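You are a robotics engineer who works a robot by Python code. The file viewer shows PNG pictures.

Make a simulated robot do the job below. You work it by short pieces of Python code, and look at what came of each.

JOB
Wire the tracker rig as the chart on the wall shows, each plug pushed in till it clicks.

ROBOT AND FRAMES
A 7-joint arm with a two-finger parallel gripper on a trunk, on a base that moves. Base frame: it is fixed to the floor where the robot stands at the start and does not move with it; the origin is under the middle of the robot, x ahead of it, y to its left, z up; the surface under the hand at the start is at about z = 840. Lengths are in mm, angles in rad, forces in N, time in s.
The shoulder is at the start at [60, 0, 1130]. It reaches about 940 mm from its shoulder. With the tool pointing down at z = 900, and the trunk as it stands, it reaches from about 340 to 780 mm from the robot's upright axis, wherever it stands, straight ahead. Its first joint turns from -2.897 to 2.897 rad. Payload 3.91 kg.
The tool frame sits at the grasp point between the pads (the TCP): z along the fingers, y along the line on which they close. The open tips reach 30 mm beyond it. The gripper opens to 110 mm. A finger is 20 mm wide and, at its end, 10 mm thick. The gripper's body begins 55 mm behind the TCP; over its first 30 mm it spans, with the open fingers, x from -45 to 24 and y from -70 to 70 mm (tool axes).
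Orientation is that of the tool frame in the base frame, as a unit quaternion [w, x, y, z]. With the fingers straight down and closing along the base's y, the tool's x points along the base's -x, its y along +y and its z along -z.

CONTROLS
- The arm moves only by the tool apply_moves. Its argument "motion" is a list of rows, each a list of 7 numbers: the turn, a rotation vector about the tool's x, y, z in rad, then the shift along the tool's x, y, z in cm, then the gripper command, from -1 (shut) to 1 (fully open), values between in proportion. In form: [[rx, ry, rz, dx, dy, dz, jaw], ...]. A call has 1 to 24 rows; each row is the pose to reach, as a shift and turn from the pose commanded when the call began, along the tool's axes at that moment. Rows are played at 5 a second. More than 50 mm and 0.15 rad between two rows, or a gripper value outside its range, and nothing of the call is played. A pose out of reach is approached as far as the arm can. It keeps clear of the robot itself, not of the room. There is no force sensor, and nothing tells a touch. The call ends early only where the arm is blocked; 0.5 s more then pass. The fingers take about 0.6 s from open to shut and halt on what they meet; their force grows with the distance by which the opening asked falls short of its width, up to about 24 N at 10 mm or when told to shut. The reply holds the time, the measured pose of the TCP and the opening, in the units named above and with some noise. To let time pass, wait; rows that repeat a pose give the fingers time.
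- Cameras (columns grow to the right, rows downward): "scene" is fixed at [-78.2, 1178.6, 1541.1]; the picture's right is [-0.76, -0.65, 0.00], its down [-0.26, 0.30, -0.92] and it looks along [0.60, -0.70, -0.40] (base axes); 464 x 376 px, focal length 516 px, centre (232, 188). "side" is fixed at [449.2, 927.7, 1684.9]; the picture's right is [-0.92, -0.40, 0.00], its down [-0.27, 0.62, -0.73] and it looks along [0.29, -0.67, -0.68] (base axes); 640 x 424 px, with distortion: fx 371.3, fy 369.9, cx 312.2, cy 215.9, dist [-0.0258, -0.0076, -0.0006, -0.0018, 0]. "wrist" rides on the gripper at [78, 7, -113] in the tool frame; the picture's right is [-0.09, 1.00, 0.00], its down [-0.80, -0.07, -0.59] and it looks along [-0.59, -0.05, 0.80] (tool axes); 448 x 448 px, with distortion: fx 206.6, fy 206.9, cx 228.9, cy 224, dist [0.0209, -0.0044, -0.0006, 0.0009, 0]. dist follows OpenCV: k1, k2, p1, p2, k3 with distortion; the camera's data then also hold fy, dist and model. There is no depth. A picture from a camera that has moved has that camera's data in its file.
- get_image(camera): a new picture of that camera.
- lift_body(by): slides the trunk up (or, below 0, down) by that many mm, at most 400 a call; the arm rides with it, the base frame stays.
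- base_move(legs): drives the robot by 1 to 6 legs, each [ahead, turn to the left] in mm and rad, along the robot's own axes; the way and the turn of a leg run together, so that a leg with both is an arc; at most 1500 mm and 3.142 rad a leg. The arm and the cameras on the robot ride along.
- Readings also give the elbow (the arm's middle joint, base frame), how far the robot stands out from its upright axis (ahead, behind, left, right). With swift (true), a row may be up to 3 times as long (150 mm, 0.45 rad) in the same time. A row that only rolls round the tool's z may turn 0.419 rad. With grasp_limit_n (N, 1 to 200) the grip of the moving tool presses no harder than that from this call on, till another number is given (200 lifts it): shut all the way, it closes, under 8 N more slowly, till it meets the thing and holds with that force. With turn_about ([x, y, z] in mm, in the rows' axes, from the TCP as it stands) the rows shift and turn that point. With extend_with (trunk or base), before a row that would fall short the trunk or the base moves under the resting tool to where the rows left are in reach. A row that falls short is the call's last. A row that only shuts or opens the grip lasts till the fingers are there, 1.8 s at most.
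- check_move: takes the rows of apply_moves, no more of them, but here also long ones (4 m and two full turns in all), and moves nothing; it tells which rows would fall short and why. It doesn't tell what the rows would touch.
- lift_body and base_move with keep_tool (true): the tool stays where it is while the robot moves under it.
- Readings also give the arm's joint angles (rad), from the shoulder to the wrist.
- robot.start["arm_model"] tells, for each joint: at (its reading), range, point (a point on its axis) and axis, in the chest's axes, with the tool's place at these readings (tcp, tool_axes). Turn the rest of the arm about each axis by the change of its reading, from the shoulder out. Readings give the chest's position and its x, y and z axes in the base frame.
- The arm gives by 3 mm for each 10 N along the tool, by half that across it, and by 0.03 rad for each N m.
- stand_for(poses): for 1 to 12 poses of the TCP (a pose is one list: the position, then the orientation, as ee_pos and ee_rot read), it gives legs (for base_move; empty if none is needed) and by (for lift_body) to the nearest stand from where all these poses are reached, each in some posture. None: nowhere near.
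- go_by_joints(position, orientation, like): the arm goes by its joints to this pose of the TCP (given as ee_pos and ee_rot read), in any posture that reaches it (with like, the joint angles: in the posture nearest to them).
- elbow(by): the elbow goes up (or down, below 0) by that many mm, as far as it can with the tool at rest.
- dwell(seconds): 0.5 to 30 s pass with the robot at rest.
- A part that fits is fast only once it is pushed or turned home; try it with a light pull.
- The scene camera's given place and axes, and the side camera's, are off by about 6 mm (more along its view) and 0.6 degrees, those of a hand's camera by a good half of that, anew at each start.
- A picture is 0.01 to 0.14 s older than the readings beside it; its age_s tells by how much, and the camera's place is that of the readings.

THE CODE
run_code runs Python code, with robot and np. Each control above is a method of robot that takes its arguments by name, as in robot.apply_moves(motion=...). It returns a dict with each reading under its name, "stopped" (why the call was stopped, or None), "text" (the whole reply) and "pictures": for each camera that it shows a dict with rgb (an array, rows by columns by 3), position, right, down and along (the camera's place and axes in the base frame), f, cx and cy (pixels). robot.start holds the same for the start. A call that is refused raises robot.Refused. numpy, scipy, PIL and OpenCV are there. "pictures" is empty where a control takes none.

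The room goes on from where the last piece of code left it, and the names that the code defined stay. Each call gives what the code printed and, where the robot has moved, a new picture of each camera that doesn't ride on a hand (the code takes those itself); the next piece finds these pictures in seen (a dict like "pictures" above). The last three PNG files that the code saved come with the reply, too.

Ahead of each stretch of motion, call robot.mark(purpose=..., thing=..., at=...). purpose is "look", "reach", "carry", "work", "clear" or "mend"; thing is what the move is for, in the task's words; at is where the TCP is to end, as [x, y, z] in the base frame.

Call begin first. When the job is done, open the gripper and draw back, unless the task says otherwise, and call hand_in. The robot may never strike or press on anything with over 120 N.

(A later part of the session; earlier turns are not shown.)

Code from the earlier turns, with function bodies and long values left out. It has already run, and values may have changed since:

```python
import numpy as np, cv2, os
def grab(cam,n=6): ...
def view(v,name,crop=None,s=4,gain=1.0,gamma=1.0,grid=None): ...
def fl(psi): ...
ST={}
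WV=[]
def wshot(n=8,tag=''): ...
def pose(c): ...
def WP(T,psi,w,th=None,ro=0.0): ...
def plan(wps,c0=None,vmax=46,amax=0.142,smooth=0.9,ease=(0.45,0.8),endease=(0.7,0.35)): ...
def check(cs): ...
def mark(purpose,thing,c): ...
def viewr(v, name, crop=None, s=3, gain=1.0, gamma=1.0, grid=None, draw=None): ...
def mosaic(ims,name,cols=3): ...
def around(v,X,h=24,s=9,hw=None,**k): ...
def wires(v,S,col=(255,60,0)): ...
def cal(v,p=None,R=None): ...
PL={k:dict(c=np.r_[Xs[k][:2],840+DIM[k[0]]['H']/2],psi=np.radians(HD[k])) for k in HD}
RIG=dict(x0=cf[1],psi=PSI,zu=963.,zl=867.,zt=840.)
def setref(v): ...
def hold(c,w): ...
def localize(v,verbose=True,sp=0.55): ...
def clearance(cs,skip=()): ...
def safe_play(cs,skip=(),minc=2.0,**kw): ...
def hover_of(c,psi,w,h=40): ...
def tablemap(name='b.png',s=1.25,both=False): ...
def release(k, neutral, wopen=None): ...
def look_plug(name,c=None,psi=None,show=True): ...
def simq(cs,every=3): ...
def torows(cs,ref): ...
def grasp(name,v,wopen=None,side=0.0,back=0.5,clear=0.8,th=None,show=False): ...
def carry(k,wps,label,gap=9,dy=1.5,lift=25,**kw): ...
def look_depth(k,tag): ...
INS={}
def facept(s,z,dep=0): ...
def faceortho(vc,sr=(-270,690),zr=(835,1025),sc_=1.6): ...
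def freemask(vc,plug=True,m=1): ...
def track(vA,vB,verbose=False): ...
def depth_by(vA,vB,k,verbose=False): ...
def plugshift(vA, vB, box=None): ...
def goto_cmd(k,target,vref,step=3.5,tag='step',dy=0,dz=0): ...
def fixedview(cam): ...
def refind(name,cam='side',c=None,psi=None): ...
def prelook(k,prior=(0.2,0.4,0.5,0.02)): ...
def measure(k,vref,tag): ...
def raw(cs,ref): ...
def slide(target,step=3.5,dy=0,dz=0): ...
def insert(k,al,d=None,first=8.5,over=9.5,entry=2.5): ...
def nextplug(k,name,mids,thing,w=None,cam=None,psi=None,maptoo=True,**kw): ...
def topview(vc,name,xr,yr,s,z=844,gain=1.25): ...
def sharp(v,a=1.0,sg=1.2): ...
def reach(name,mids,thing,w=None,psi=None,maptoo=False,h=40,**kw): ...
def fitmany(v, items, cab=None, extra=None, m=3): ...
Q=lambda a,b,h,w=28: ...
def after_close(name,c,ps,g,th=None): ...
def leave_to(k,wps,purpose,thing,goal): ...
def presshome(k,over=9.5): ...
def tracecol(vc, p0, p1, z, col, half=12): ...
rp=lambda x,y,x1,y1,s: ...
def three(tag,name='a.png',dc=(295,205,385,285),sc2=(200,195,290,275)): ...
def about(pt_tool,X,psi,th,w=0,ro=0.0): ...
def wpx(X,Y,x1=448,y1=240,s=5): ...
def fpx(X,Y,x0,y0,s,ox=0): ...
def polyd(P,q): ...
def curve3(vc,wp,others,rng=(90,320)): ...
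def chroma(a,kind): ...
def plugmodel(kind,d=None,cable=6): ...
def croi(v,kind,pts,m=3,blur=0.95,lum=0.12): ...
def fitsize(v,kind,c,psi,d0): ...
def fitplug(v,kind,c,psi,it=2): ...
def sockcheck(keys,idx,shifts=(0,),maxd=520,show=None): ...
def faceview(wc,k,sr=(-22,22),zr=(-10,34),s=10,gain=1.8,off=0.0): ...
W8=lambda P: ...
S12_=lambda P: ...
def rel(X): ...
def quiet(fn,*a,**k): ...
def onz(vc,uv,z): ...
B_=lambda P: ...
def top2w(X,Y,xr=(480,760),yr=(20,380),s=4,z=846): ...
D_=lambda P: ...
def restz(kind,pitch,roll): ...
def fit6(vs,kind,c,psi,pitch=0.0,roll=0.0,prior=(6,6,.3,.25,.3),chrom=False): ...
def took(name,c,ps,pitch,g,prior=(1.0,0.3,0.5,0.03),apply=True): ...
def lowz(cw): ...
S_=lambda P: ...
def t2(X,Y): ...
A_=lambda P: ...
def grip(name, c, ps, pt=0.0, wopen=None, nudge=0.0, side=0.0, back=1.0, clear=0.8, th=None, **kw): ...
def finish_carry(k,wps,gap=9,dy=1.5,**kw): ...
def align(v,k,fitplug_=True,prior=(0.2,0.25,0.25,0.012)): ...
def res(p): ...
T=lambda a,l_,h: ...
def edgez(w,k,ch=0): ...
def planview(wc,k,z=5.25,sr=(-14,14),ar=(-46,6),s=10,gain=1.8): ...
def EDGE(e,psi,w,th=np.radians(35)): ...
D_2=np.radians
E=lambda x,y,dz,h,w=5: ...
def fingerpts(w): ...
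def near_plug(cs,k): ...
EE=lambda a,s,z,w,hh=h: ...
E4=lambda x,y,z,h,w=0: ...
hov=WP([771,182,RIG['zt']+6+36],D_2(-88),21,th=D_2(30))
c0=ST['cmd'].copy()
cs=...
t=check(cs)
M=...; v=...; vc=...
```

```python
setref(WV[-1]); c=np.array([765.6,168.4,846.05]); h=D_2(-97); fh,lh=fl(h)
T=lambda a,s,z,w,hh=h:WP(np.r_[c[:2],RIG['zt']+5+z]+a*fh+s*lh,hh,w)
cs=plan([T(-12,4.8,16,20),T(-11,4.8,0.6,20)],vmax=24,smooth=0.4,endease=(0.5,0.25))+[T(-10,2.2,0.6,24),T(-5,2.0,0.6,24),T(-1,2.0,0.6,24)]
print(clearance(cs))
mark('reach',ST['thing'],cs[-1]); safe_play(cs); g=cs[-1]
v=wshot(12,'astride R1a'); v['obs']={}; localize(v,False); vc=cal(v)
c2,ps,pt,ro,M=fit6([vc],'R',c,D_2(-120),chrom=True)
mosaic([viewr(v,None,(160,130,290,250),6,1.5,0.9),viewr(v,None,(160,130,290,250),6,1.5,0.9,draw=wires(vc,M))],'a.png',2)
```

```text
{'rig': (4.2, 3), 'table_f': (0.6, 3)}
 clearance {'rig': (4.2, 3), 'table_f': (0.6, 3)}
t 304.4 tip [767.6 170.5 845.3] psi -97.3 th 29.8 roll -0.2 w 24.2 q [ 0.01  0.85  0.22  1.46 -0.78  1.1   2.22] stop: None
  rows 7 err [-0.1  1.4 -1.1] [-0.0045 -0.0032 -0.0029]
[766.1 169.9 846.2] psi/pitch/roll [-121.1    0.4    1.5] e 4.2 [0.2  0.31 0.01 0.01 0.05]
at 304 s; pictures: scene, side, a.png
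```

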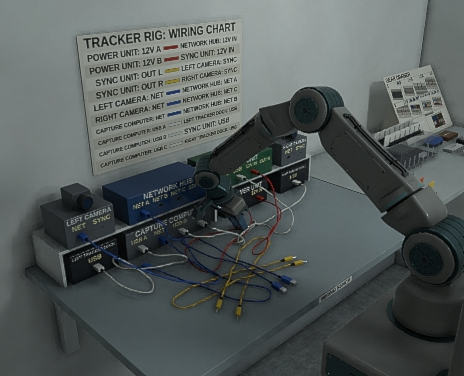

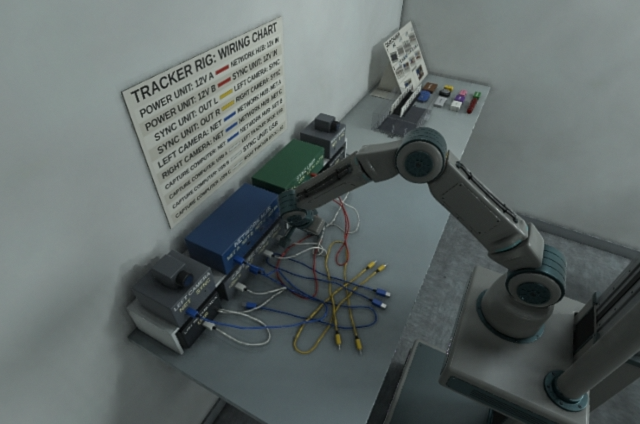

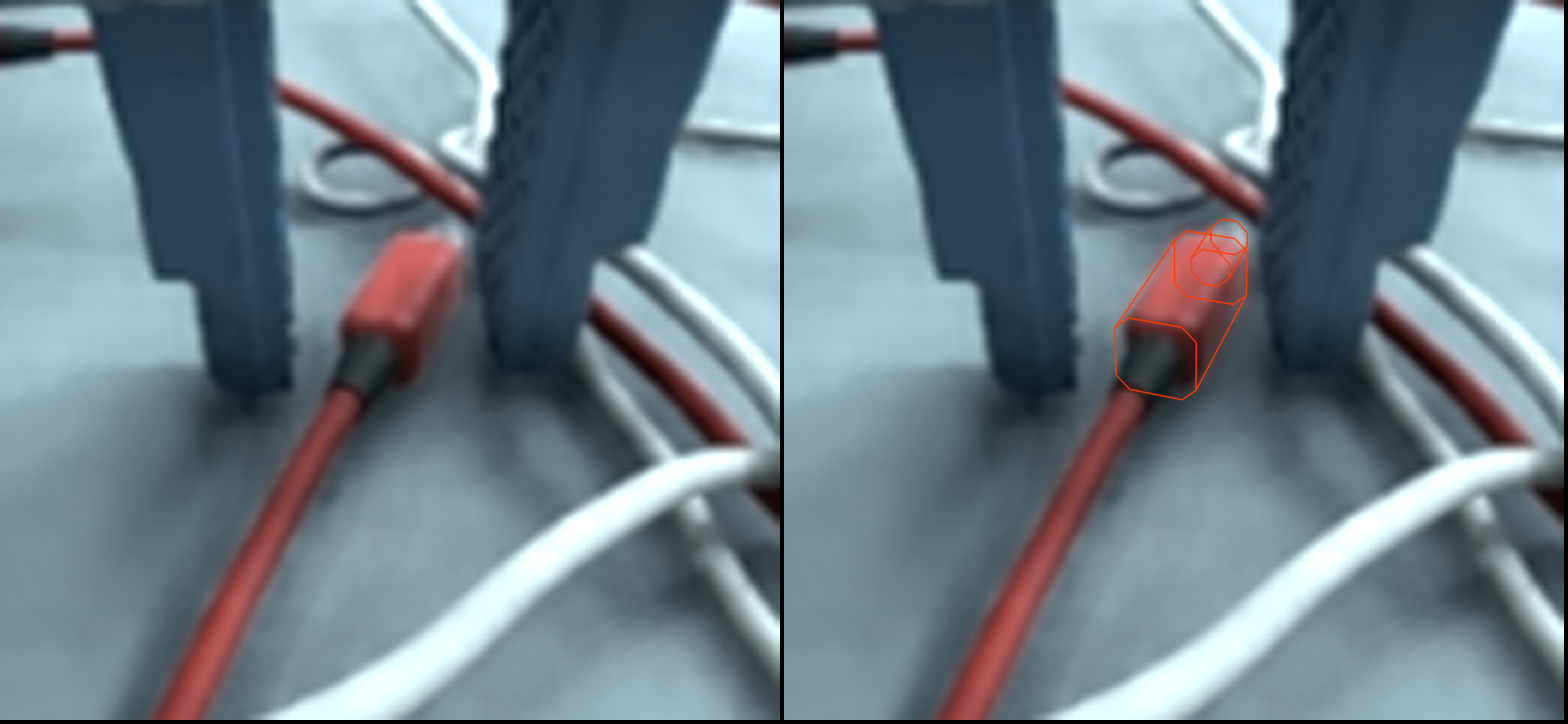

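```python
c0=ST['cmd'].copy(); g=c0.copy(); g[2]+=0.4
r=raw([hold(g,0)],pose(c0)); print(ST['w'])
v=took('R1a',np.r_[(c2+((g[:3]-c2)@lh)*lh)[:2],846.05],h,0.0,g,prior=(1.5,0.3,0.4,0.012))
```

```text
10.0
 tp [ 0.82  0.   30.59] tilt to plug 29.8
 in hand d(along,across,up,pitch) [ 1.469 -0.039  0.251 -0.01 ] sd [0.59  0.121 0.339 0.009] e 10.7
at 305 s; pictures: scene, side, a.png
```

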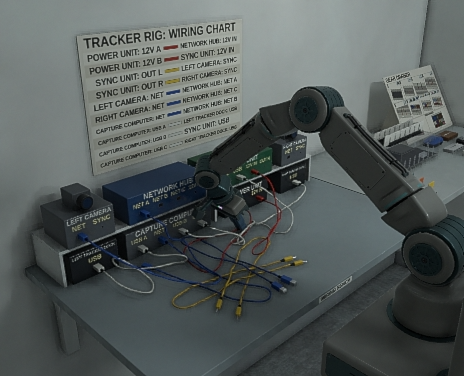

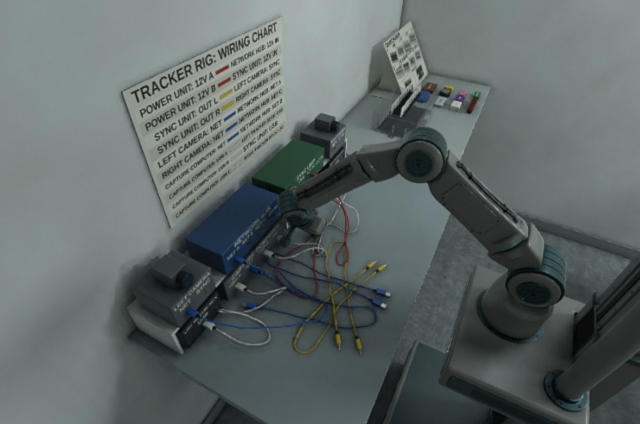

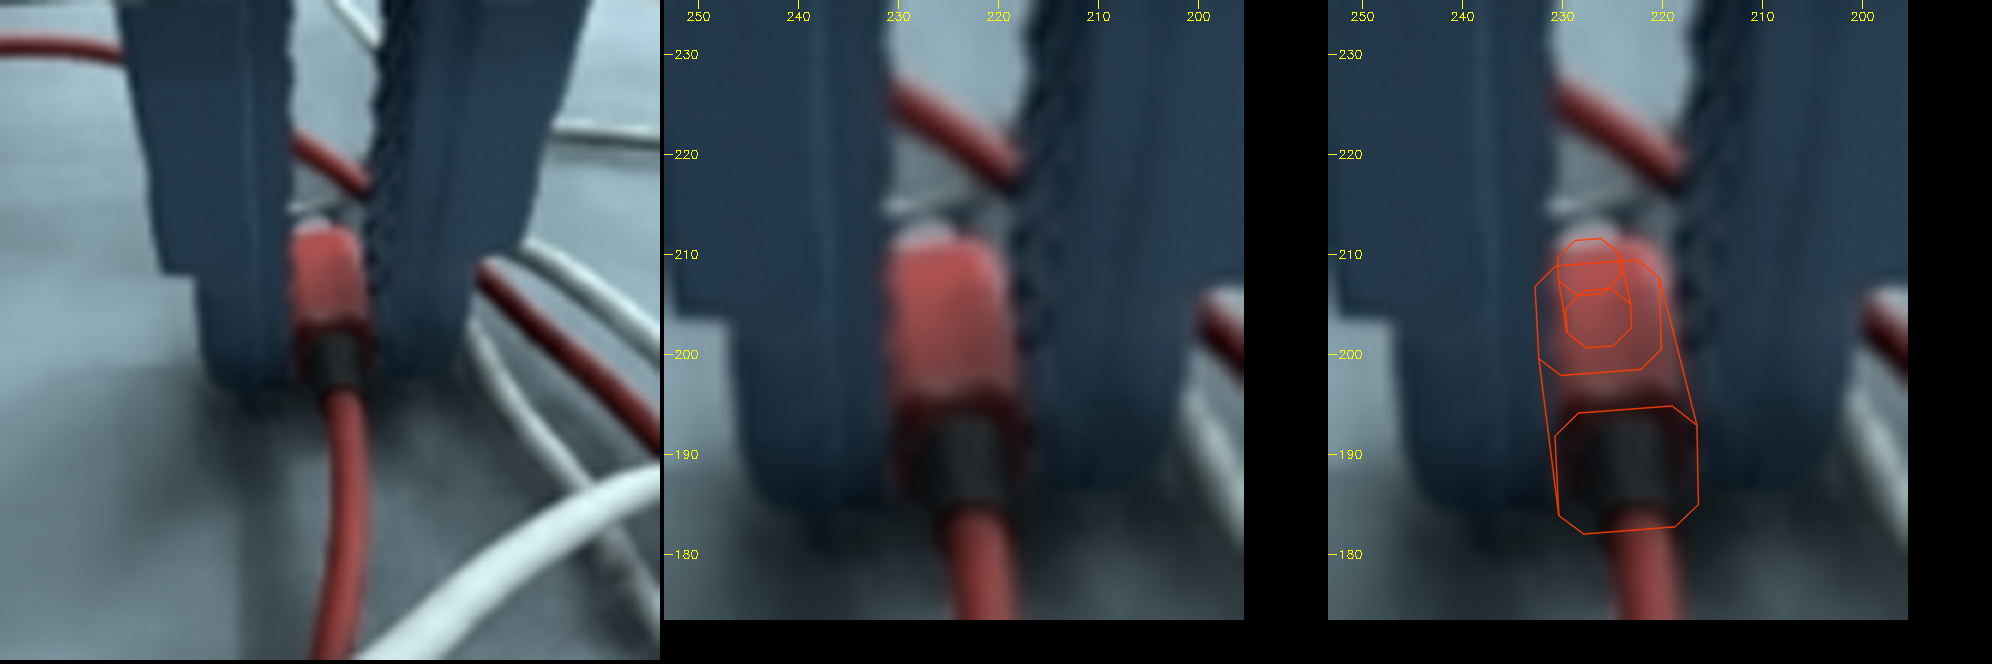

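```python
al=carry('H12',[WP([752,168,895],D_2(-88),0),WP([735,180,945],D_2(-55),0),WP([765,240,972],D_2(-18),0)],'red cable plug to NETWORK HUB 12V IN',lift=18)
tablemap('b.png',s=1.3)
```

```text
clearance {'rig': (16.0, 0), 'table_f': (16.1, 0)}
t 308.4 tip [828.  267.5 961.9] psi -4.9 th 30.0 roll 0.0 w 10.0 q [ 0.36  0.6   0.68  1.7  -0.87  0.56  0.79] stop: None
  rows 14 err [ 0.6  1.6 -2. ] [-0.002  -0.0055  0.    ]
pre H12 | HB 0.9/0.1, HC 0.8/0.1, SL 1.1/0.2
 localized [-0.15 -0.64  0.49] [ 0.1 -0.1  0.5] rms 0.08
 plug px since grip (array([ 1.46, -0.14]), 1.21) | socket d(y,z) [-0.15  0.71] e 8.0 px 88
 socket-tip (ahead,left,up): map [ 8.77 -2.78  0.84] picture [ 8.77 -2.94  1.55]
 elbow [413.1, 174.7, 1332.4]
at 308 s; pictures: scene, side, a.png, b.png
```

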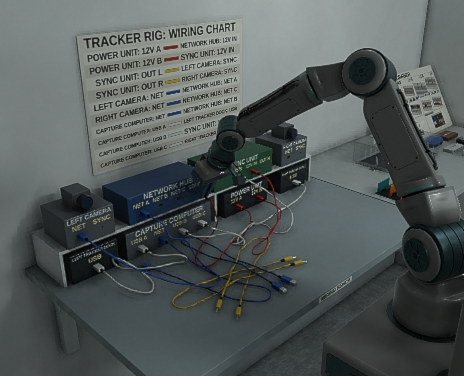

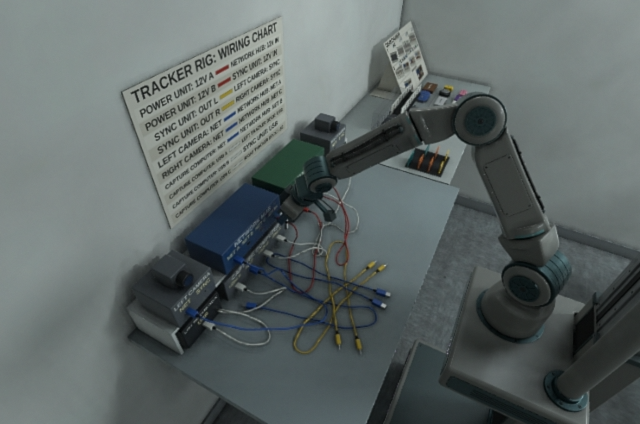

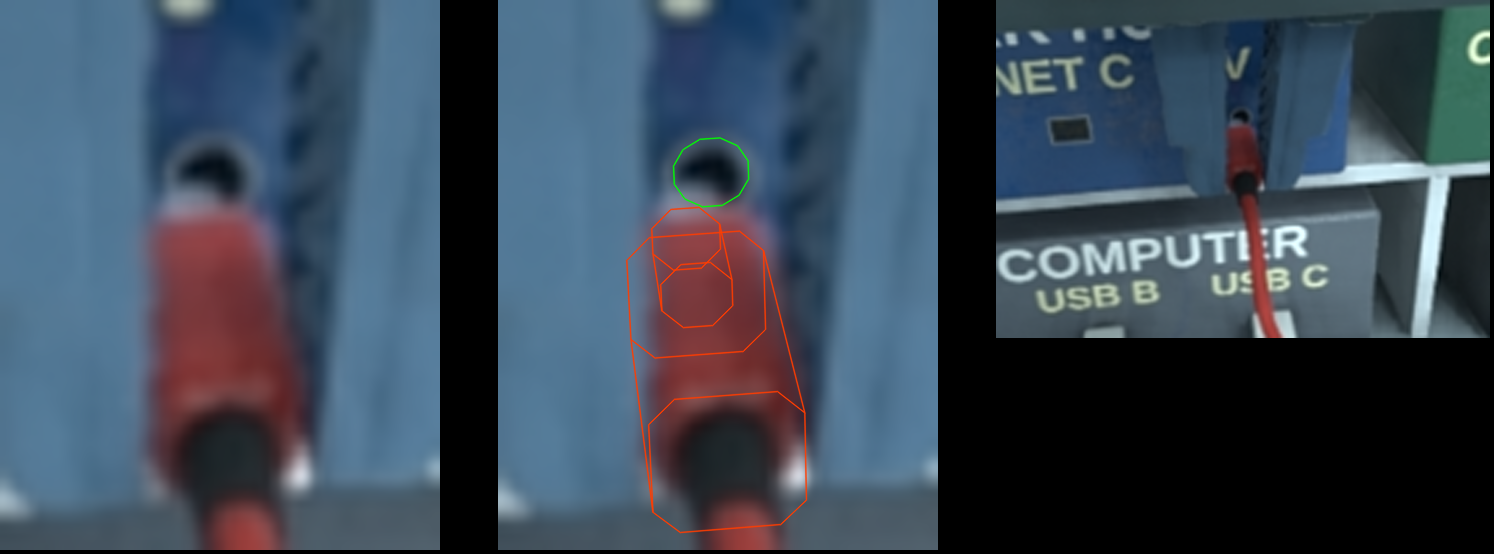

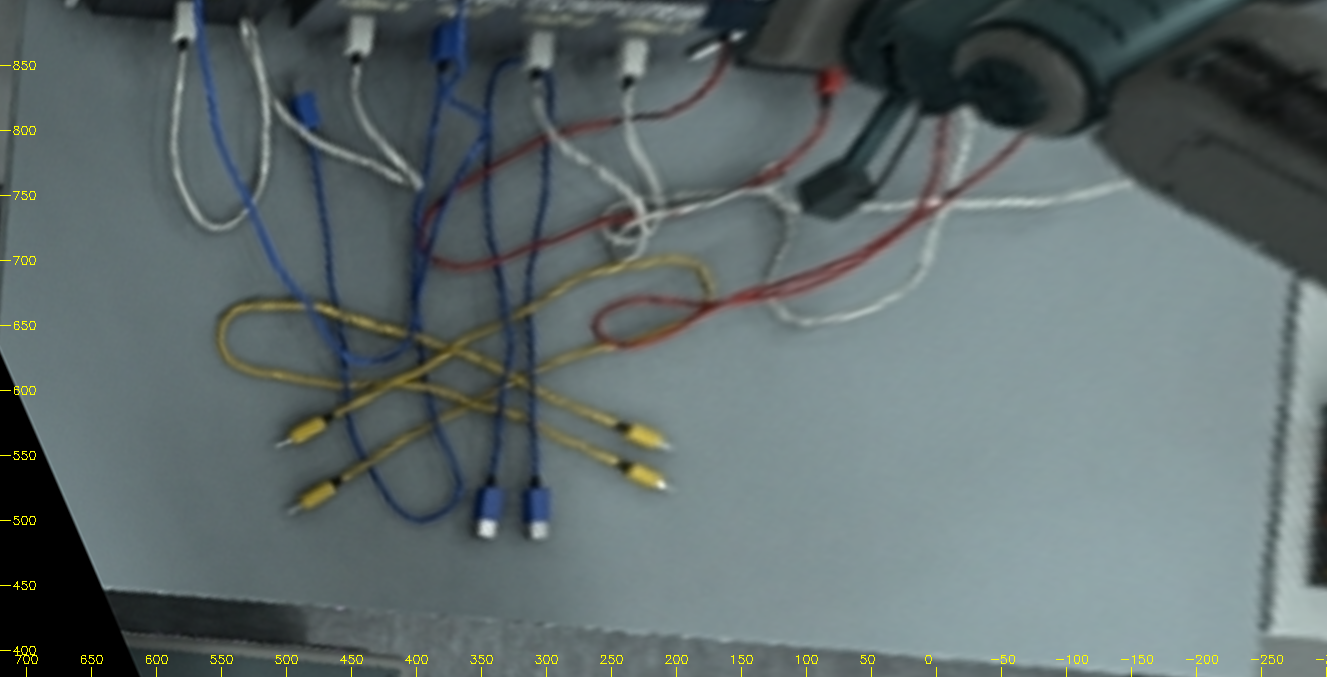

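```python
ok=insert('H12',al,d=(8.77,-2.75,0.05),over=8.0)
for i in (-3,-2,-1): print(WV[i]['tag'],[float(x) for x in edgez(WV[i],'H12')])
mosaic([faceview(cal(WV[i]),'H12',sr=(-12,12),zr=(-8,30),s=12,gain=1.6) for i in (-3,-2,-1)]+[planview(cal(WV[-1]),'H12')],'b.png',4)
```

```text
correction [ 8.77 -2.75  0.05]
 in cmd 8.5 depth 4.89 (of 9.5) lag 3.6 left 0.14 up -0.82 | read [-4.8  0.4  0.4] [ 1. -5. -3.] plug px [-0.22 -0.08] 0.29 w 9.9 
 home cmd 17.0 depth 6.76 (of 9.5) lag 10.2 left 0.09 up -0.87 | read [-11.    1.3  -0.1] [  1. -24.  -6.] plug px [-0.34 -0.76] 0.39 w 10.1 
 pull cmd 4.9 depth 6.70 (of 9.5) lag -1.8 left 0.06 up -0.76 | read [ 0.7  0.7 -0.4] [ 2.  5. -1.] plug px [-0.37 -0.72] 0.37 w 9.9 
 CHECK IT
in H12 [4.31, 15.48, -11.16]
home H12 [4.67, 15.38, -10.71]
pull H12 [4.38, 15.58, -11.2]
at 312 s; pictures: scene, side, a.png, b.png
```

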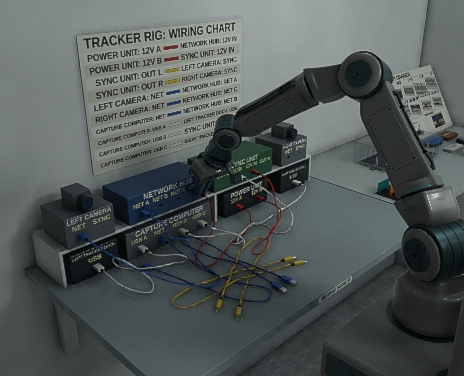

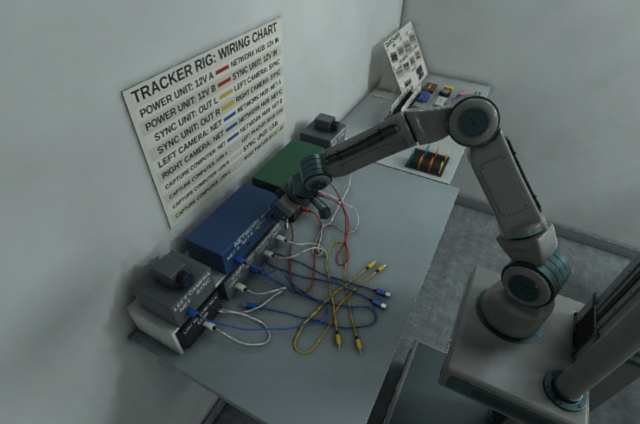

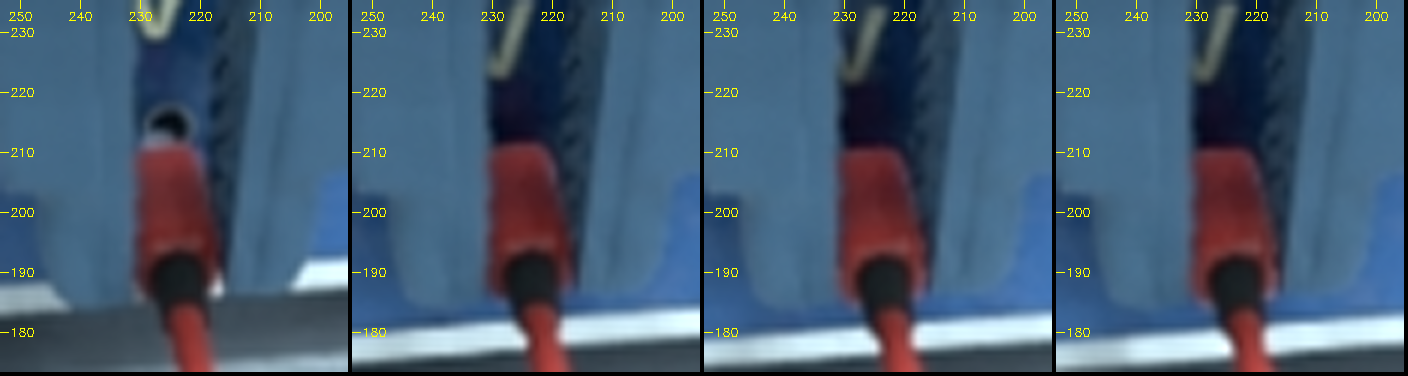

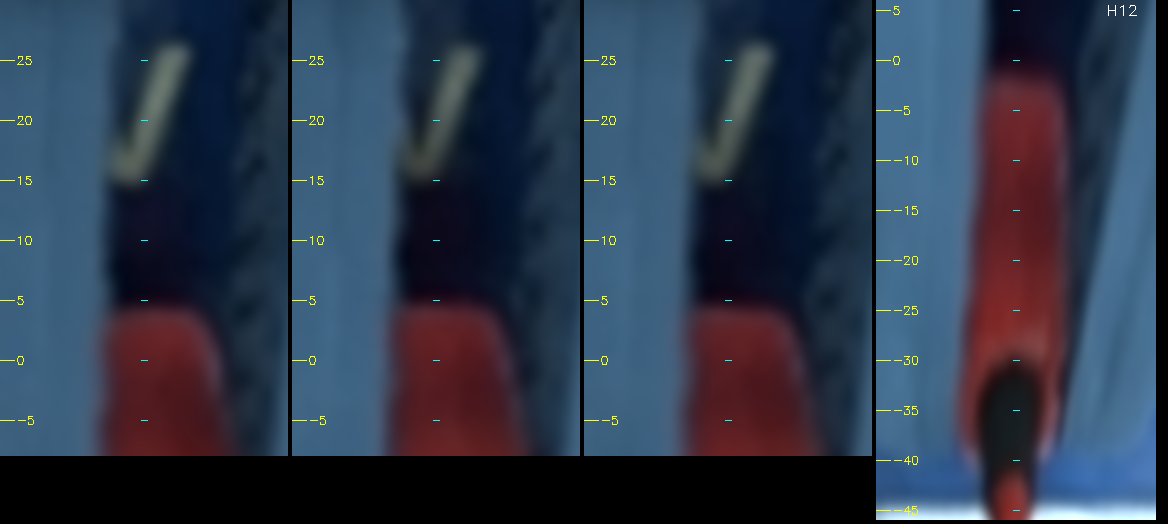

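```python
c,ps=refind('B2b','side'); ca,psa=refind('B2a','side')
gs=grab('side',8); gc=grab('scene',8)
mosaic([view(gs,None,(285,235,400,365),7,1.7,0.9,10),view(gc,None,(165,230,305,325),7.5,2.0,0.9,10)],'a.png',2)
first,ref,n,up_=release('H12',INS['neutral']); w=23
for sg,hs in ((1,(15,80,140)),(-1,(-25,-100,-165))):
    pp=ps if sg>0 else ps-2*np.pi; h=hover_of(c,pp,w)
    out=plan([up_]+[WP([775,280,1012],D_2(hs[0]),w,th=D_2(24)),WP([670,315,1000],D_2(hs[1]),w,th=D_2(16)),WP([565,340,945],D_2(hs[2]),w,th=D_2(22)),h],c0=n,ease=(0.3,0.6)); print(sg,len(out),clearance(out,('H12',)),check(out))
```

```text
B2b by side [511.7 346.7 846.4] psi 172.4 e 4.6 moved [-2.   1.8  0. ]
B2a by side [511.2 310.4 846.4] psi 183.0 e 4.7 moved [-2.2  2.   0. ]
1 25 {'rig': (13.5, 0)} every row is in reach
-1 26 {'rig': (13.3, 0)} every row is in reach
at 312 s; pictures: scene, side
```

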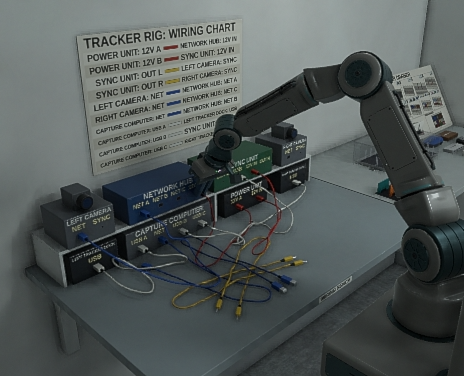

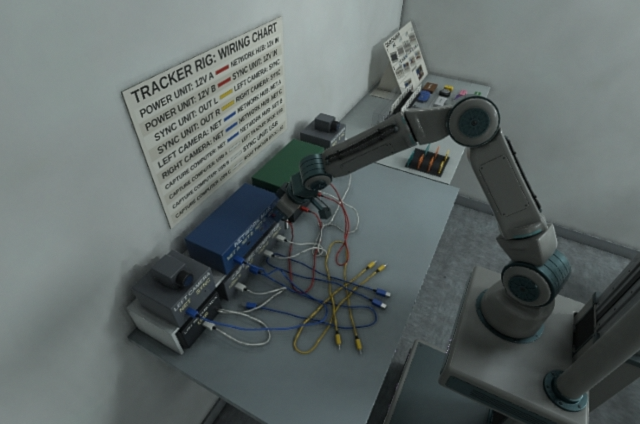

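```python
mosaic([view(gs,None,(285,235,400,365),6.5,1.7,0.9,10),view(gc,None,(165,230,305,325),7,2.0,0.9,10)],'c.png',2)
v=nextplug('H12','B2b',[(775,280,1012,15,24),(670,315,1000,80,16),(565,340,945,140,22)],'blue cable plug for NETWORK HUB NET C',w=23,maptoo=False)
vc=cal(v); c,ps,pt,ro,M=fit6([vc],'B',PL['B2b']['c'],PL['B2b']['psi'])
mosaic([around(vc,c,30,10,gain=1.2,draw=wires(vc,M)),topview(cal(sharp(v,.7)),None,(460,630),(200,440),4,z=844,gain=1.4)],'b.png',2)
```

```text
clearance {'rig': (13.5, 0)} then {}
t 312.2 tip [841.3 264.1 962.4] psi -4.6 th 30.6 roll -0.0 w 24.7 q [ 0.36  0.63  0.66  1.65 -0.87  0.57  0.76] stop: None
  rows 2 err [-1.9  1.  -0.8] [ 0.0019  0.0047 -0.0006]
t 318.1 tip [520.4 344.7 883.5] psi 172.9 th 30.0 roll 0.0 w 23.1 q [ 0.71  1.26  1.51  2.   -0.81  1.55 -1.9 ] stop: None
  rows 25 err [-1.2 -0.7 -3.3] [ 0.0092 -0.0006  0.0001]
B2b [513.3 342.7 846.4] psi 173.2 e 9.3 moved [ 1.5 -3.9  0. ] socket obs 0
[513.4 342.7 847.1] psi/pitch/roll [ 1.733e+02 -3.100e+00  1.000e-01] e 5.8 [0.08 0.11 0.01 0.   0.02]
at 318 s; pictures: scene, side, c.png, a.png, b.png
```

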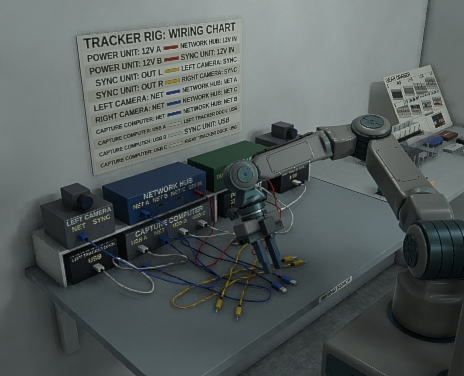

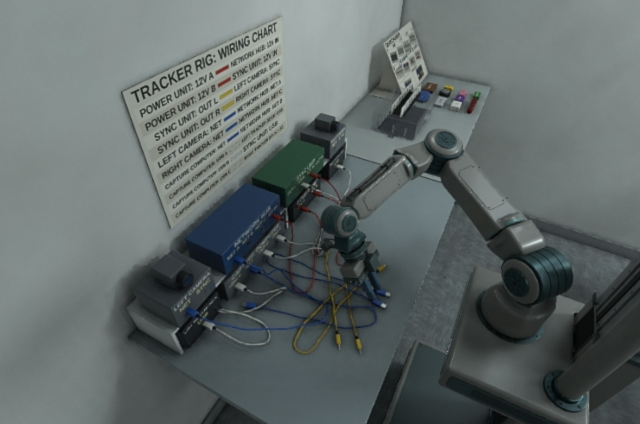

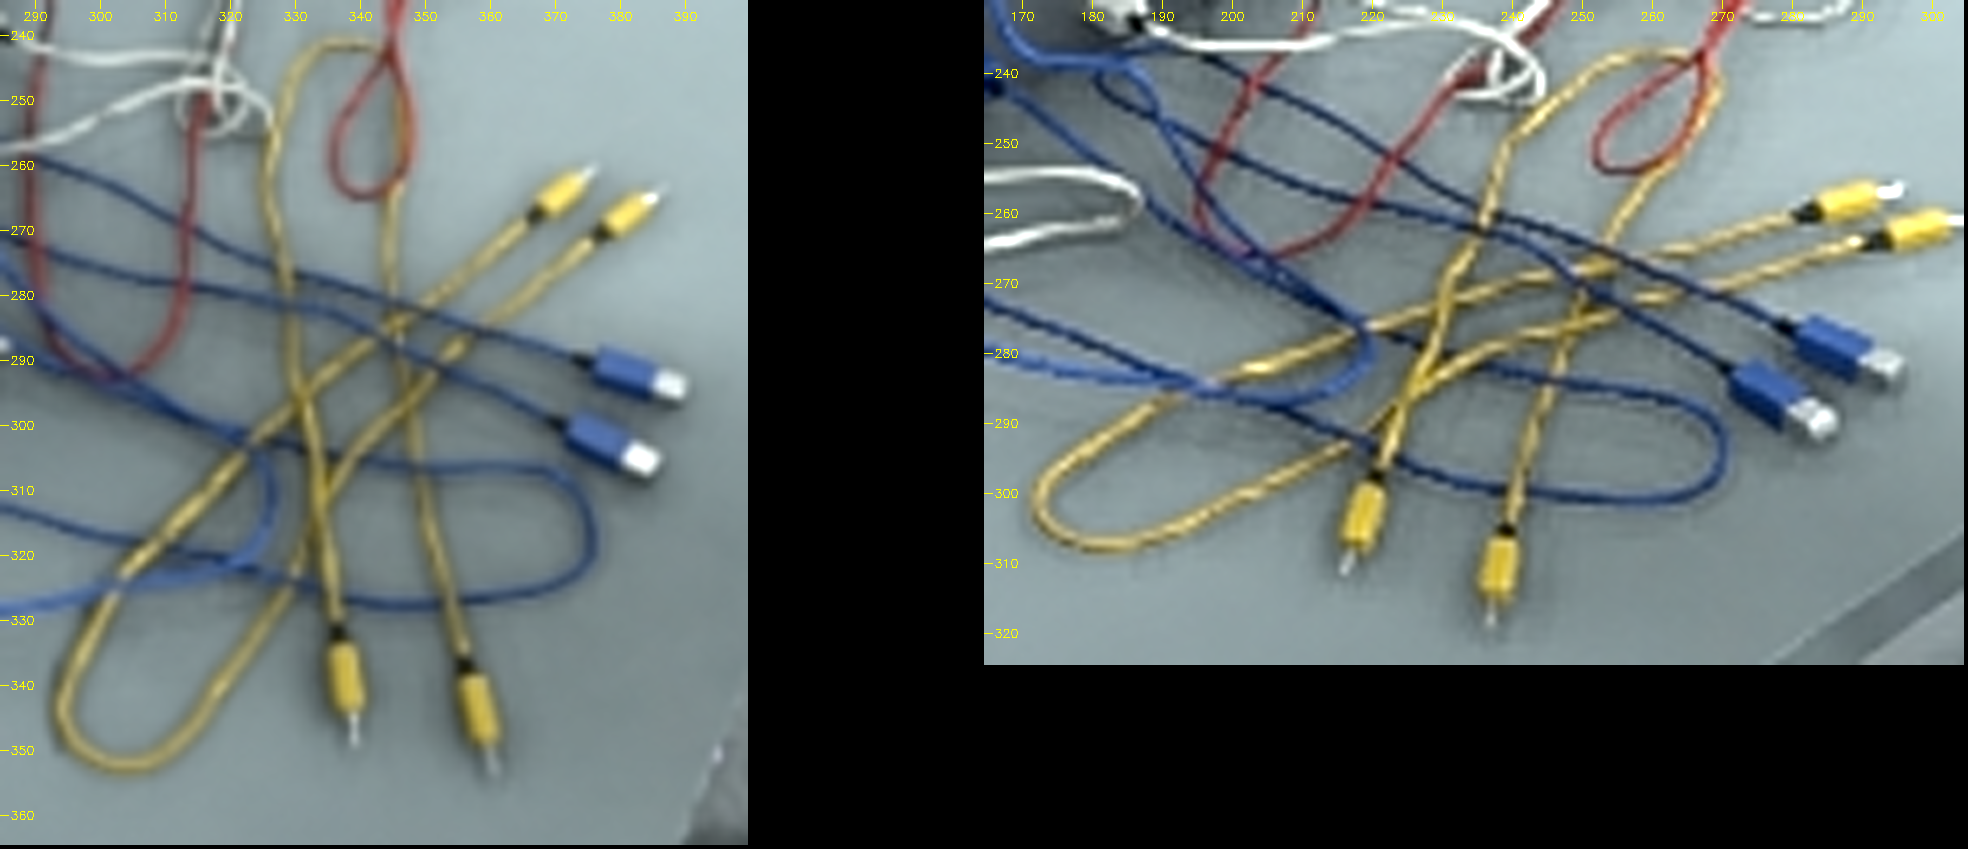

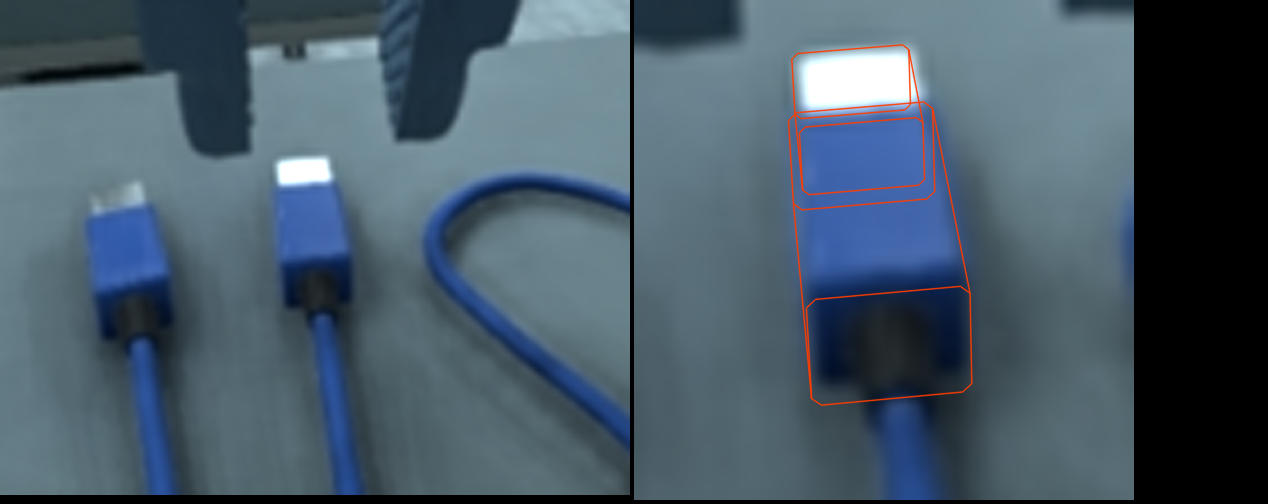

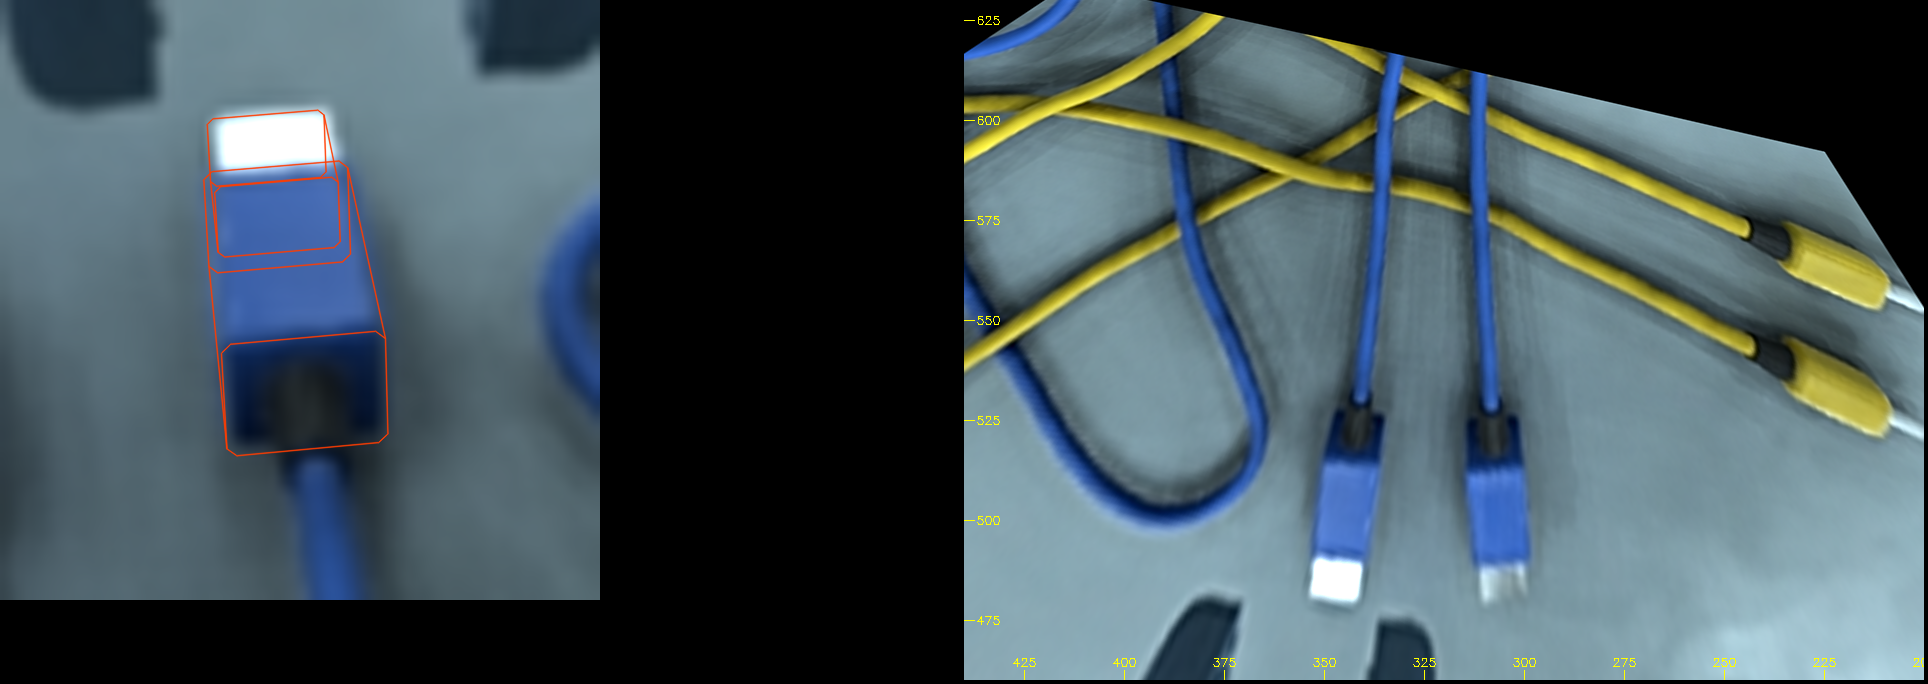

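```python
v=grip('B2b',np.r_[c[:2],847.1],ps,D_2(-3.5),wopen=21.5,side=1.3,th=D_2(30))
```

```text
clearance {'table_f': (0.8, 5)}
t 319.6 tip [512.8 342.4 849.1] psi 172.7 th 30.1 roll 0.2 w 13.1 q [ 0.71  1.3   1.44  2.04 -0.87  1.49 -1.9 ] stop: None
  rows 6 err [-1.4  1.2  2.5] [-0.0107  0.0011  0.0032]
 tp [ 0.04  0.   30.44] tilt to plug 33.6
 in hand d(along,across,up,pitch) [ 0.788  0.168 -0.103  0.037] sd [0.557 0.126 0.283 0.004] e 8.6
at 320 s; pictures: scene, side, a.png
```

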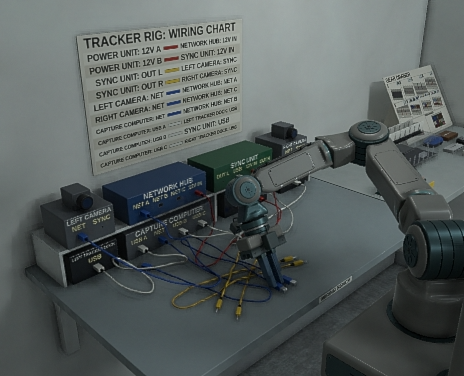

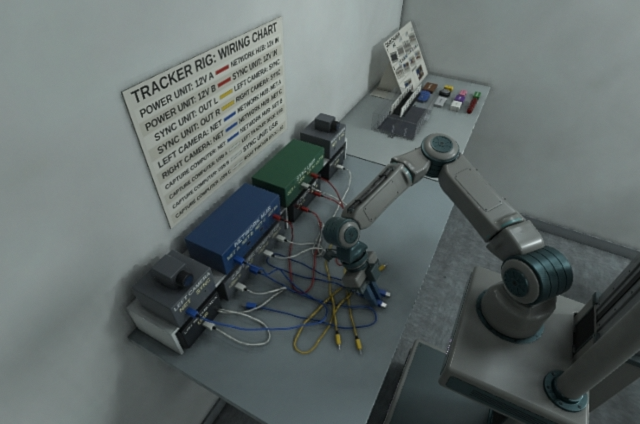

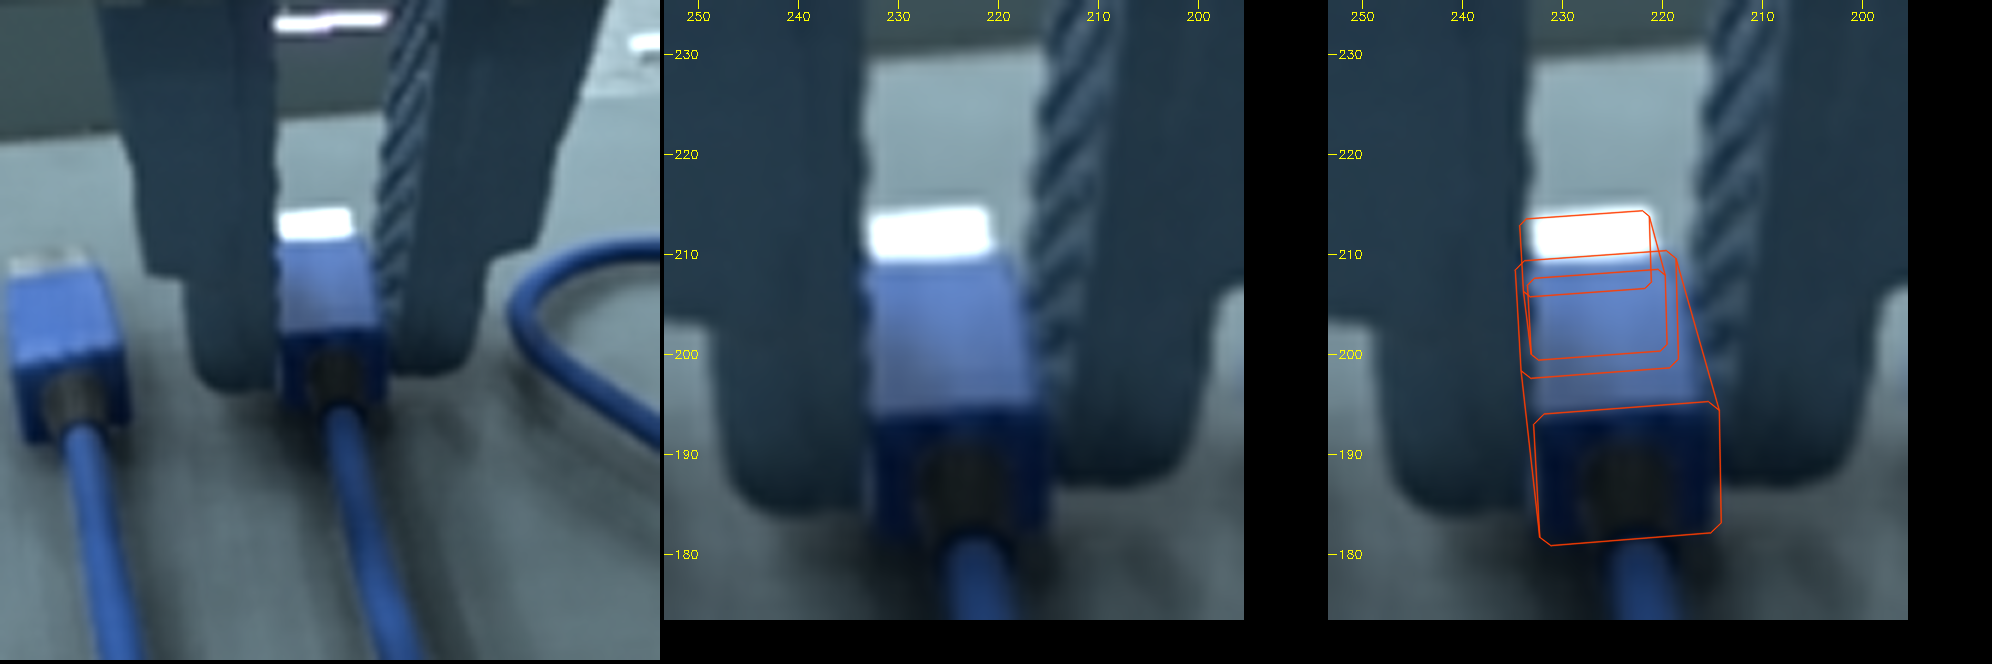

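```python
al=carry('HC',[WP([530,345,895],D_2(163),0),WP([590,352,955],D_2(115),0,th=D_2(24)),WP([680,342,990],D_2(55),0,th=D_2(24)),WP([760,330,980],D_2(8),0)],'blue cable plug to NETWORK HUB NET C',lift=20)
tablemap('b.png',s=1.3)
```

```text
clearance {'table_f': (16.7, 0)}
t 325.6 tip [829.6 327.7 966. ] psi -4.5 th 31.8 roll -0.3 w 13.1 q [ 0.15  0.57  0.54  1.69 -0.86  0.54  0.9 ] stop: None
  rows 25 err [0.6 1.7 2.2] [ 0.0047  0.0063 -0.0047]
pre HC | HB 0.6/0.1, SL 0.2/0.1
 localized [ 0.26 -0.31 -0.28] [ 0.   0.  -0.2] rms 0.09
 plug px since grip (array([ 0.78, -2.09]), 1.04) | socket d(y,z) [0.05 0.1 ] e 3.4 px 79
 socket-tip (ahead,left,up): map [ 8.15 -3.75 -2.08] picture [ 8.15 -3.7  -1.97]
 elbow [419.6, 221.7, 1329.8]
at 326 s; pictures: scene, side, a.png, b.png
```

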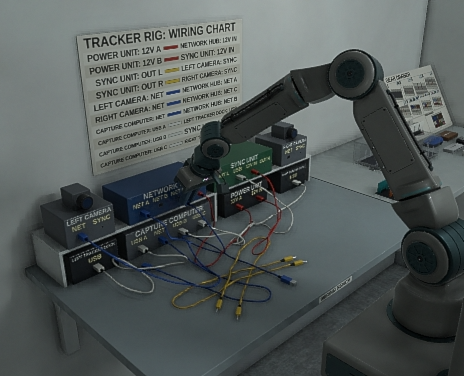

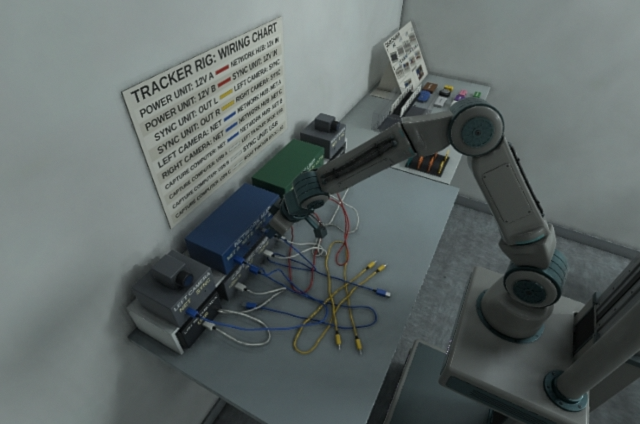

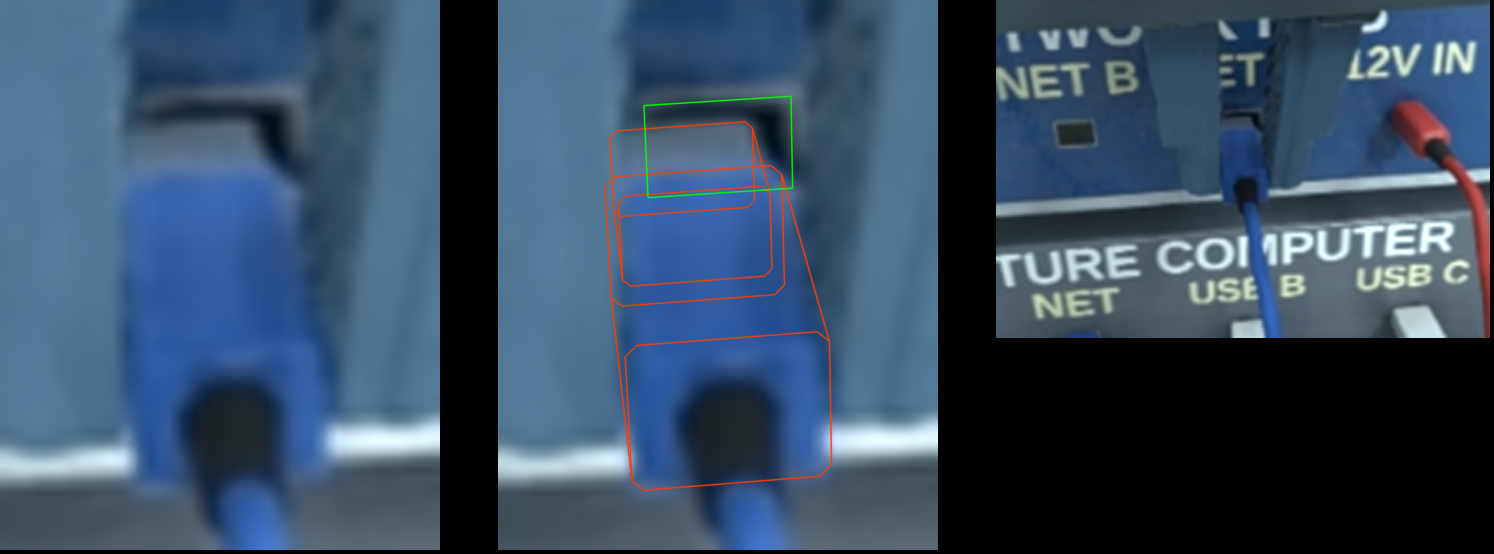

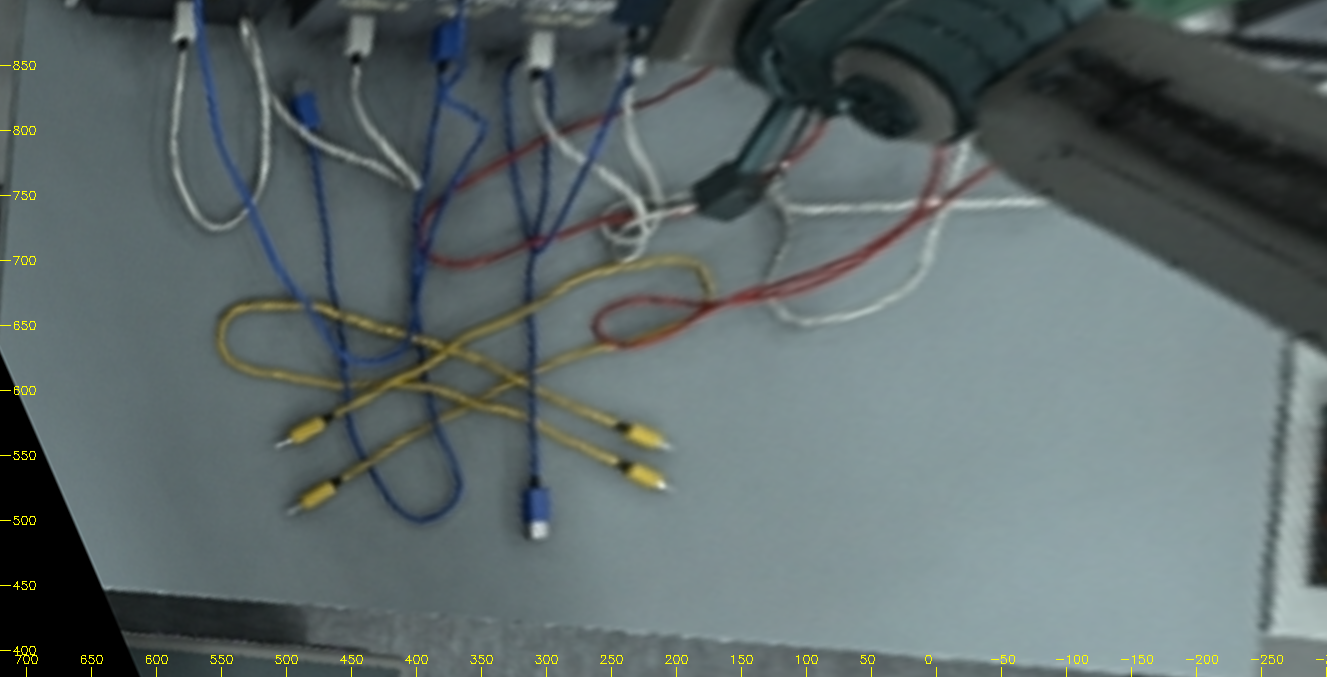

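```python
ok=insert('HC',al,d=(8.15,-3.7,-2.2))
for i in (114,115,116): print(WV[i]['tag'],[float(x) for x in edgez(WV[i],'HA',2)])
for i in (-3,-2,-1): print(WV[i]['tag'],[float(x) for x in edgez(WV[i],'HC',2)])
mosaic([planview(cal(WV[116]),'HA',z=5.6),planview(cal(WV[-1]),'HC',z=5.6)],'b.png',4)
```

```text
correction [ 8.15 -3.7  -2.2 ]
 in cmd 8.5 depth 4.10 (of 12.0) lag 4.4 left 0.20 up 0.68 | read [-4.1  0.5  0.6] [ 1. -4.  4.] plug px [ 0.   -0.31] 0.16 w 13.1 
 home cmd 21.0 depth 9.62 (of 12.0) lag 11.4 left 0.44 up 0.84 | read [-11.7   0.4   1.3] [  4. -21.   5.] plug px [ 0.26 -0.78] 0.31 w 13.3 
 pull cmd 6.1 depth 9.45 (of 12.0) lag -3.3 left 0.39 up 0.97 | read [3.8 0.5 0.8] [ 4. 12.  8.] plug px [ 0.14 -0.77] 0.23 w 13.0 
 OK
in HA [3.06, 14.88, -11.81]
home HA [5.85, 14.55, -8.7]
pull HA [5.48, 15.06, -9.58]
in HC [2.84, 14.62, -11.78]
home HC [5.16, 14.95, -9.78]
pull HC [4.93, 14.55, -9.62]
at 329 s; pictures: scene, side, a.png, b.png
```

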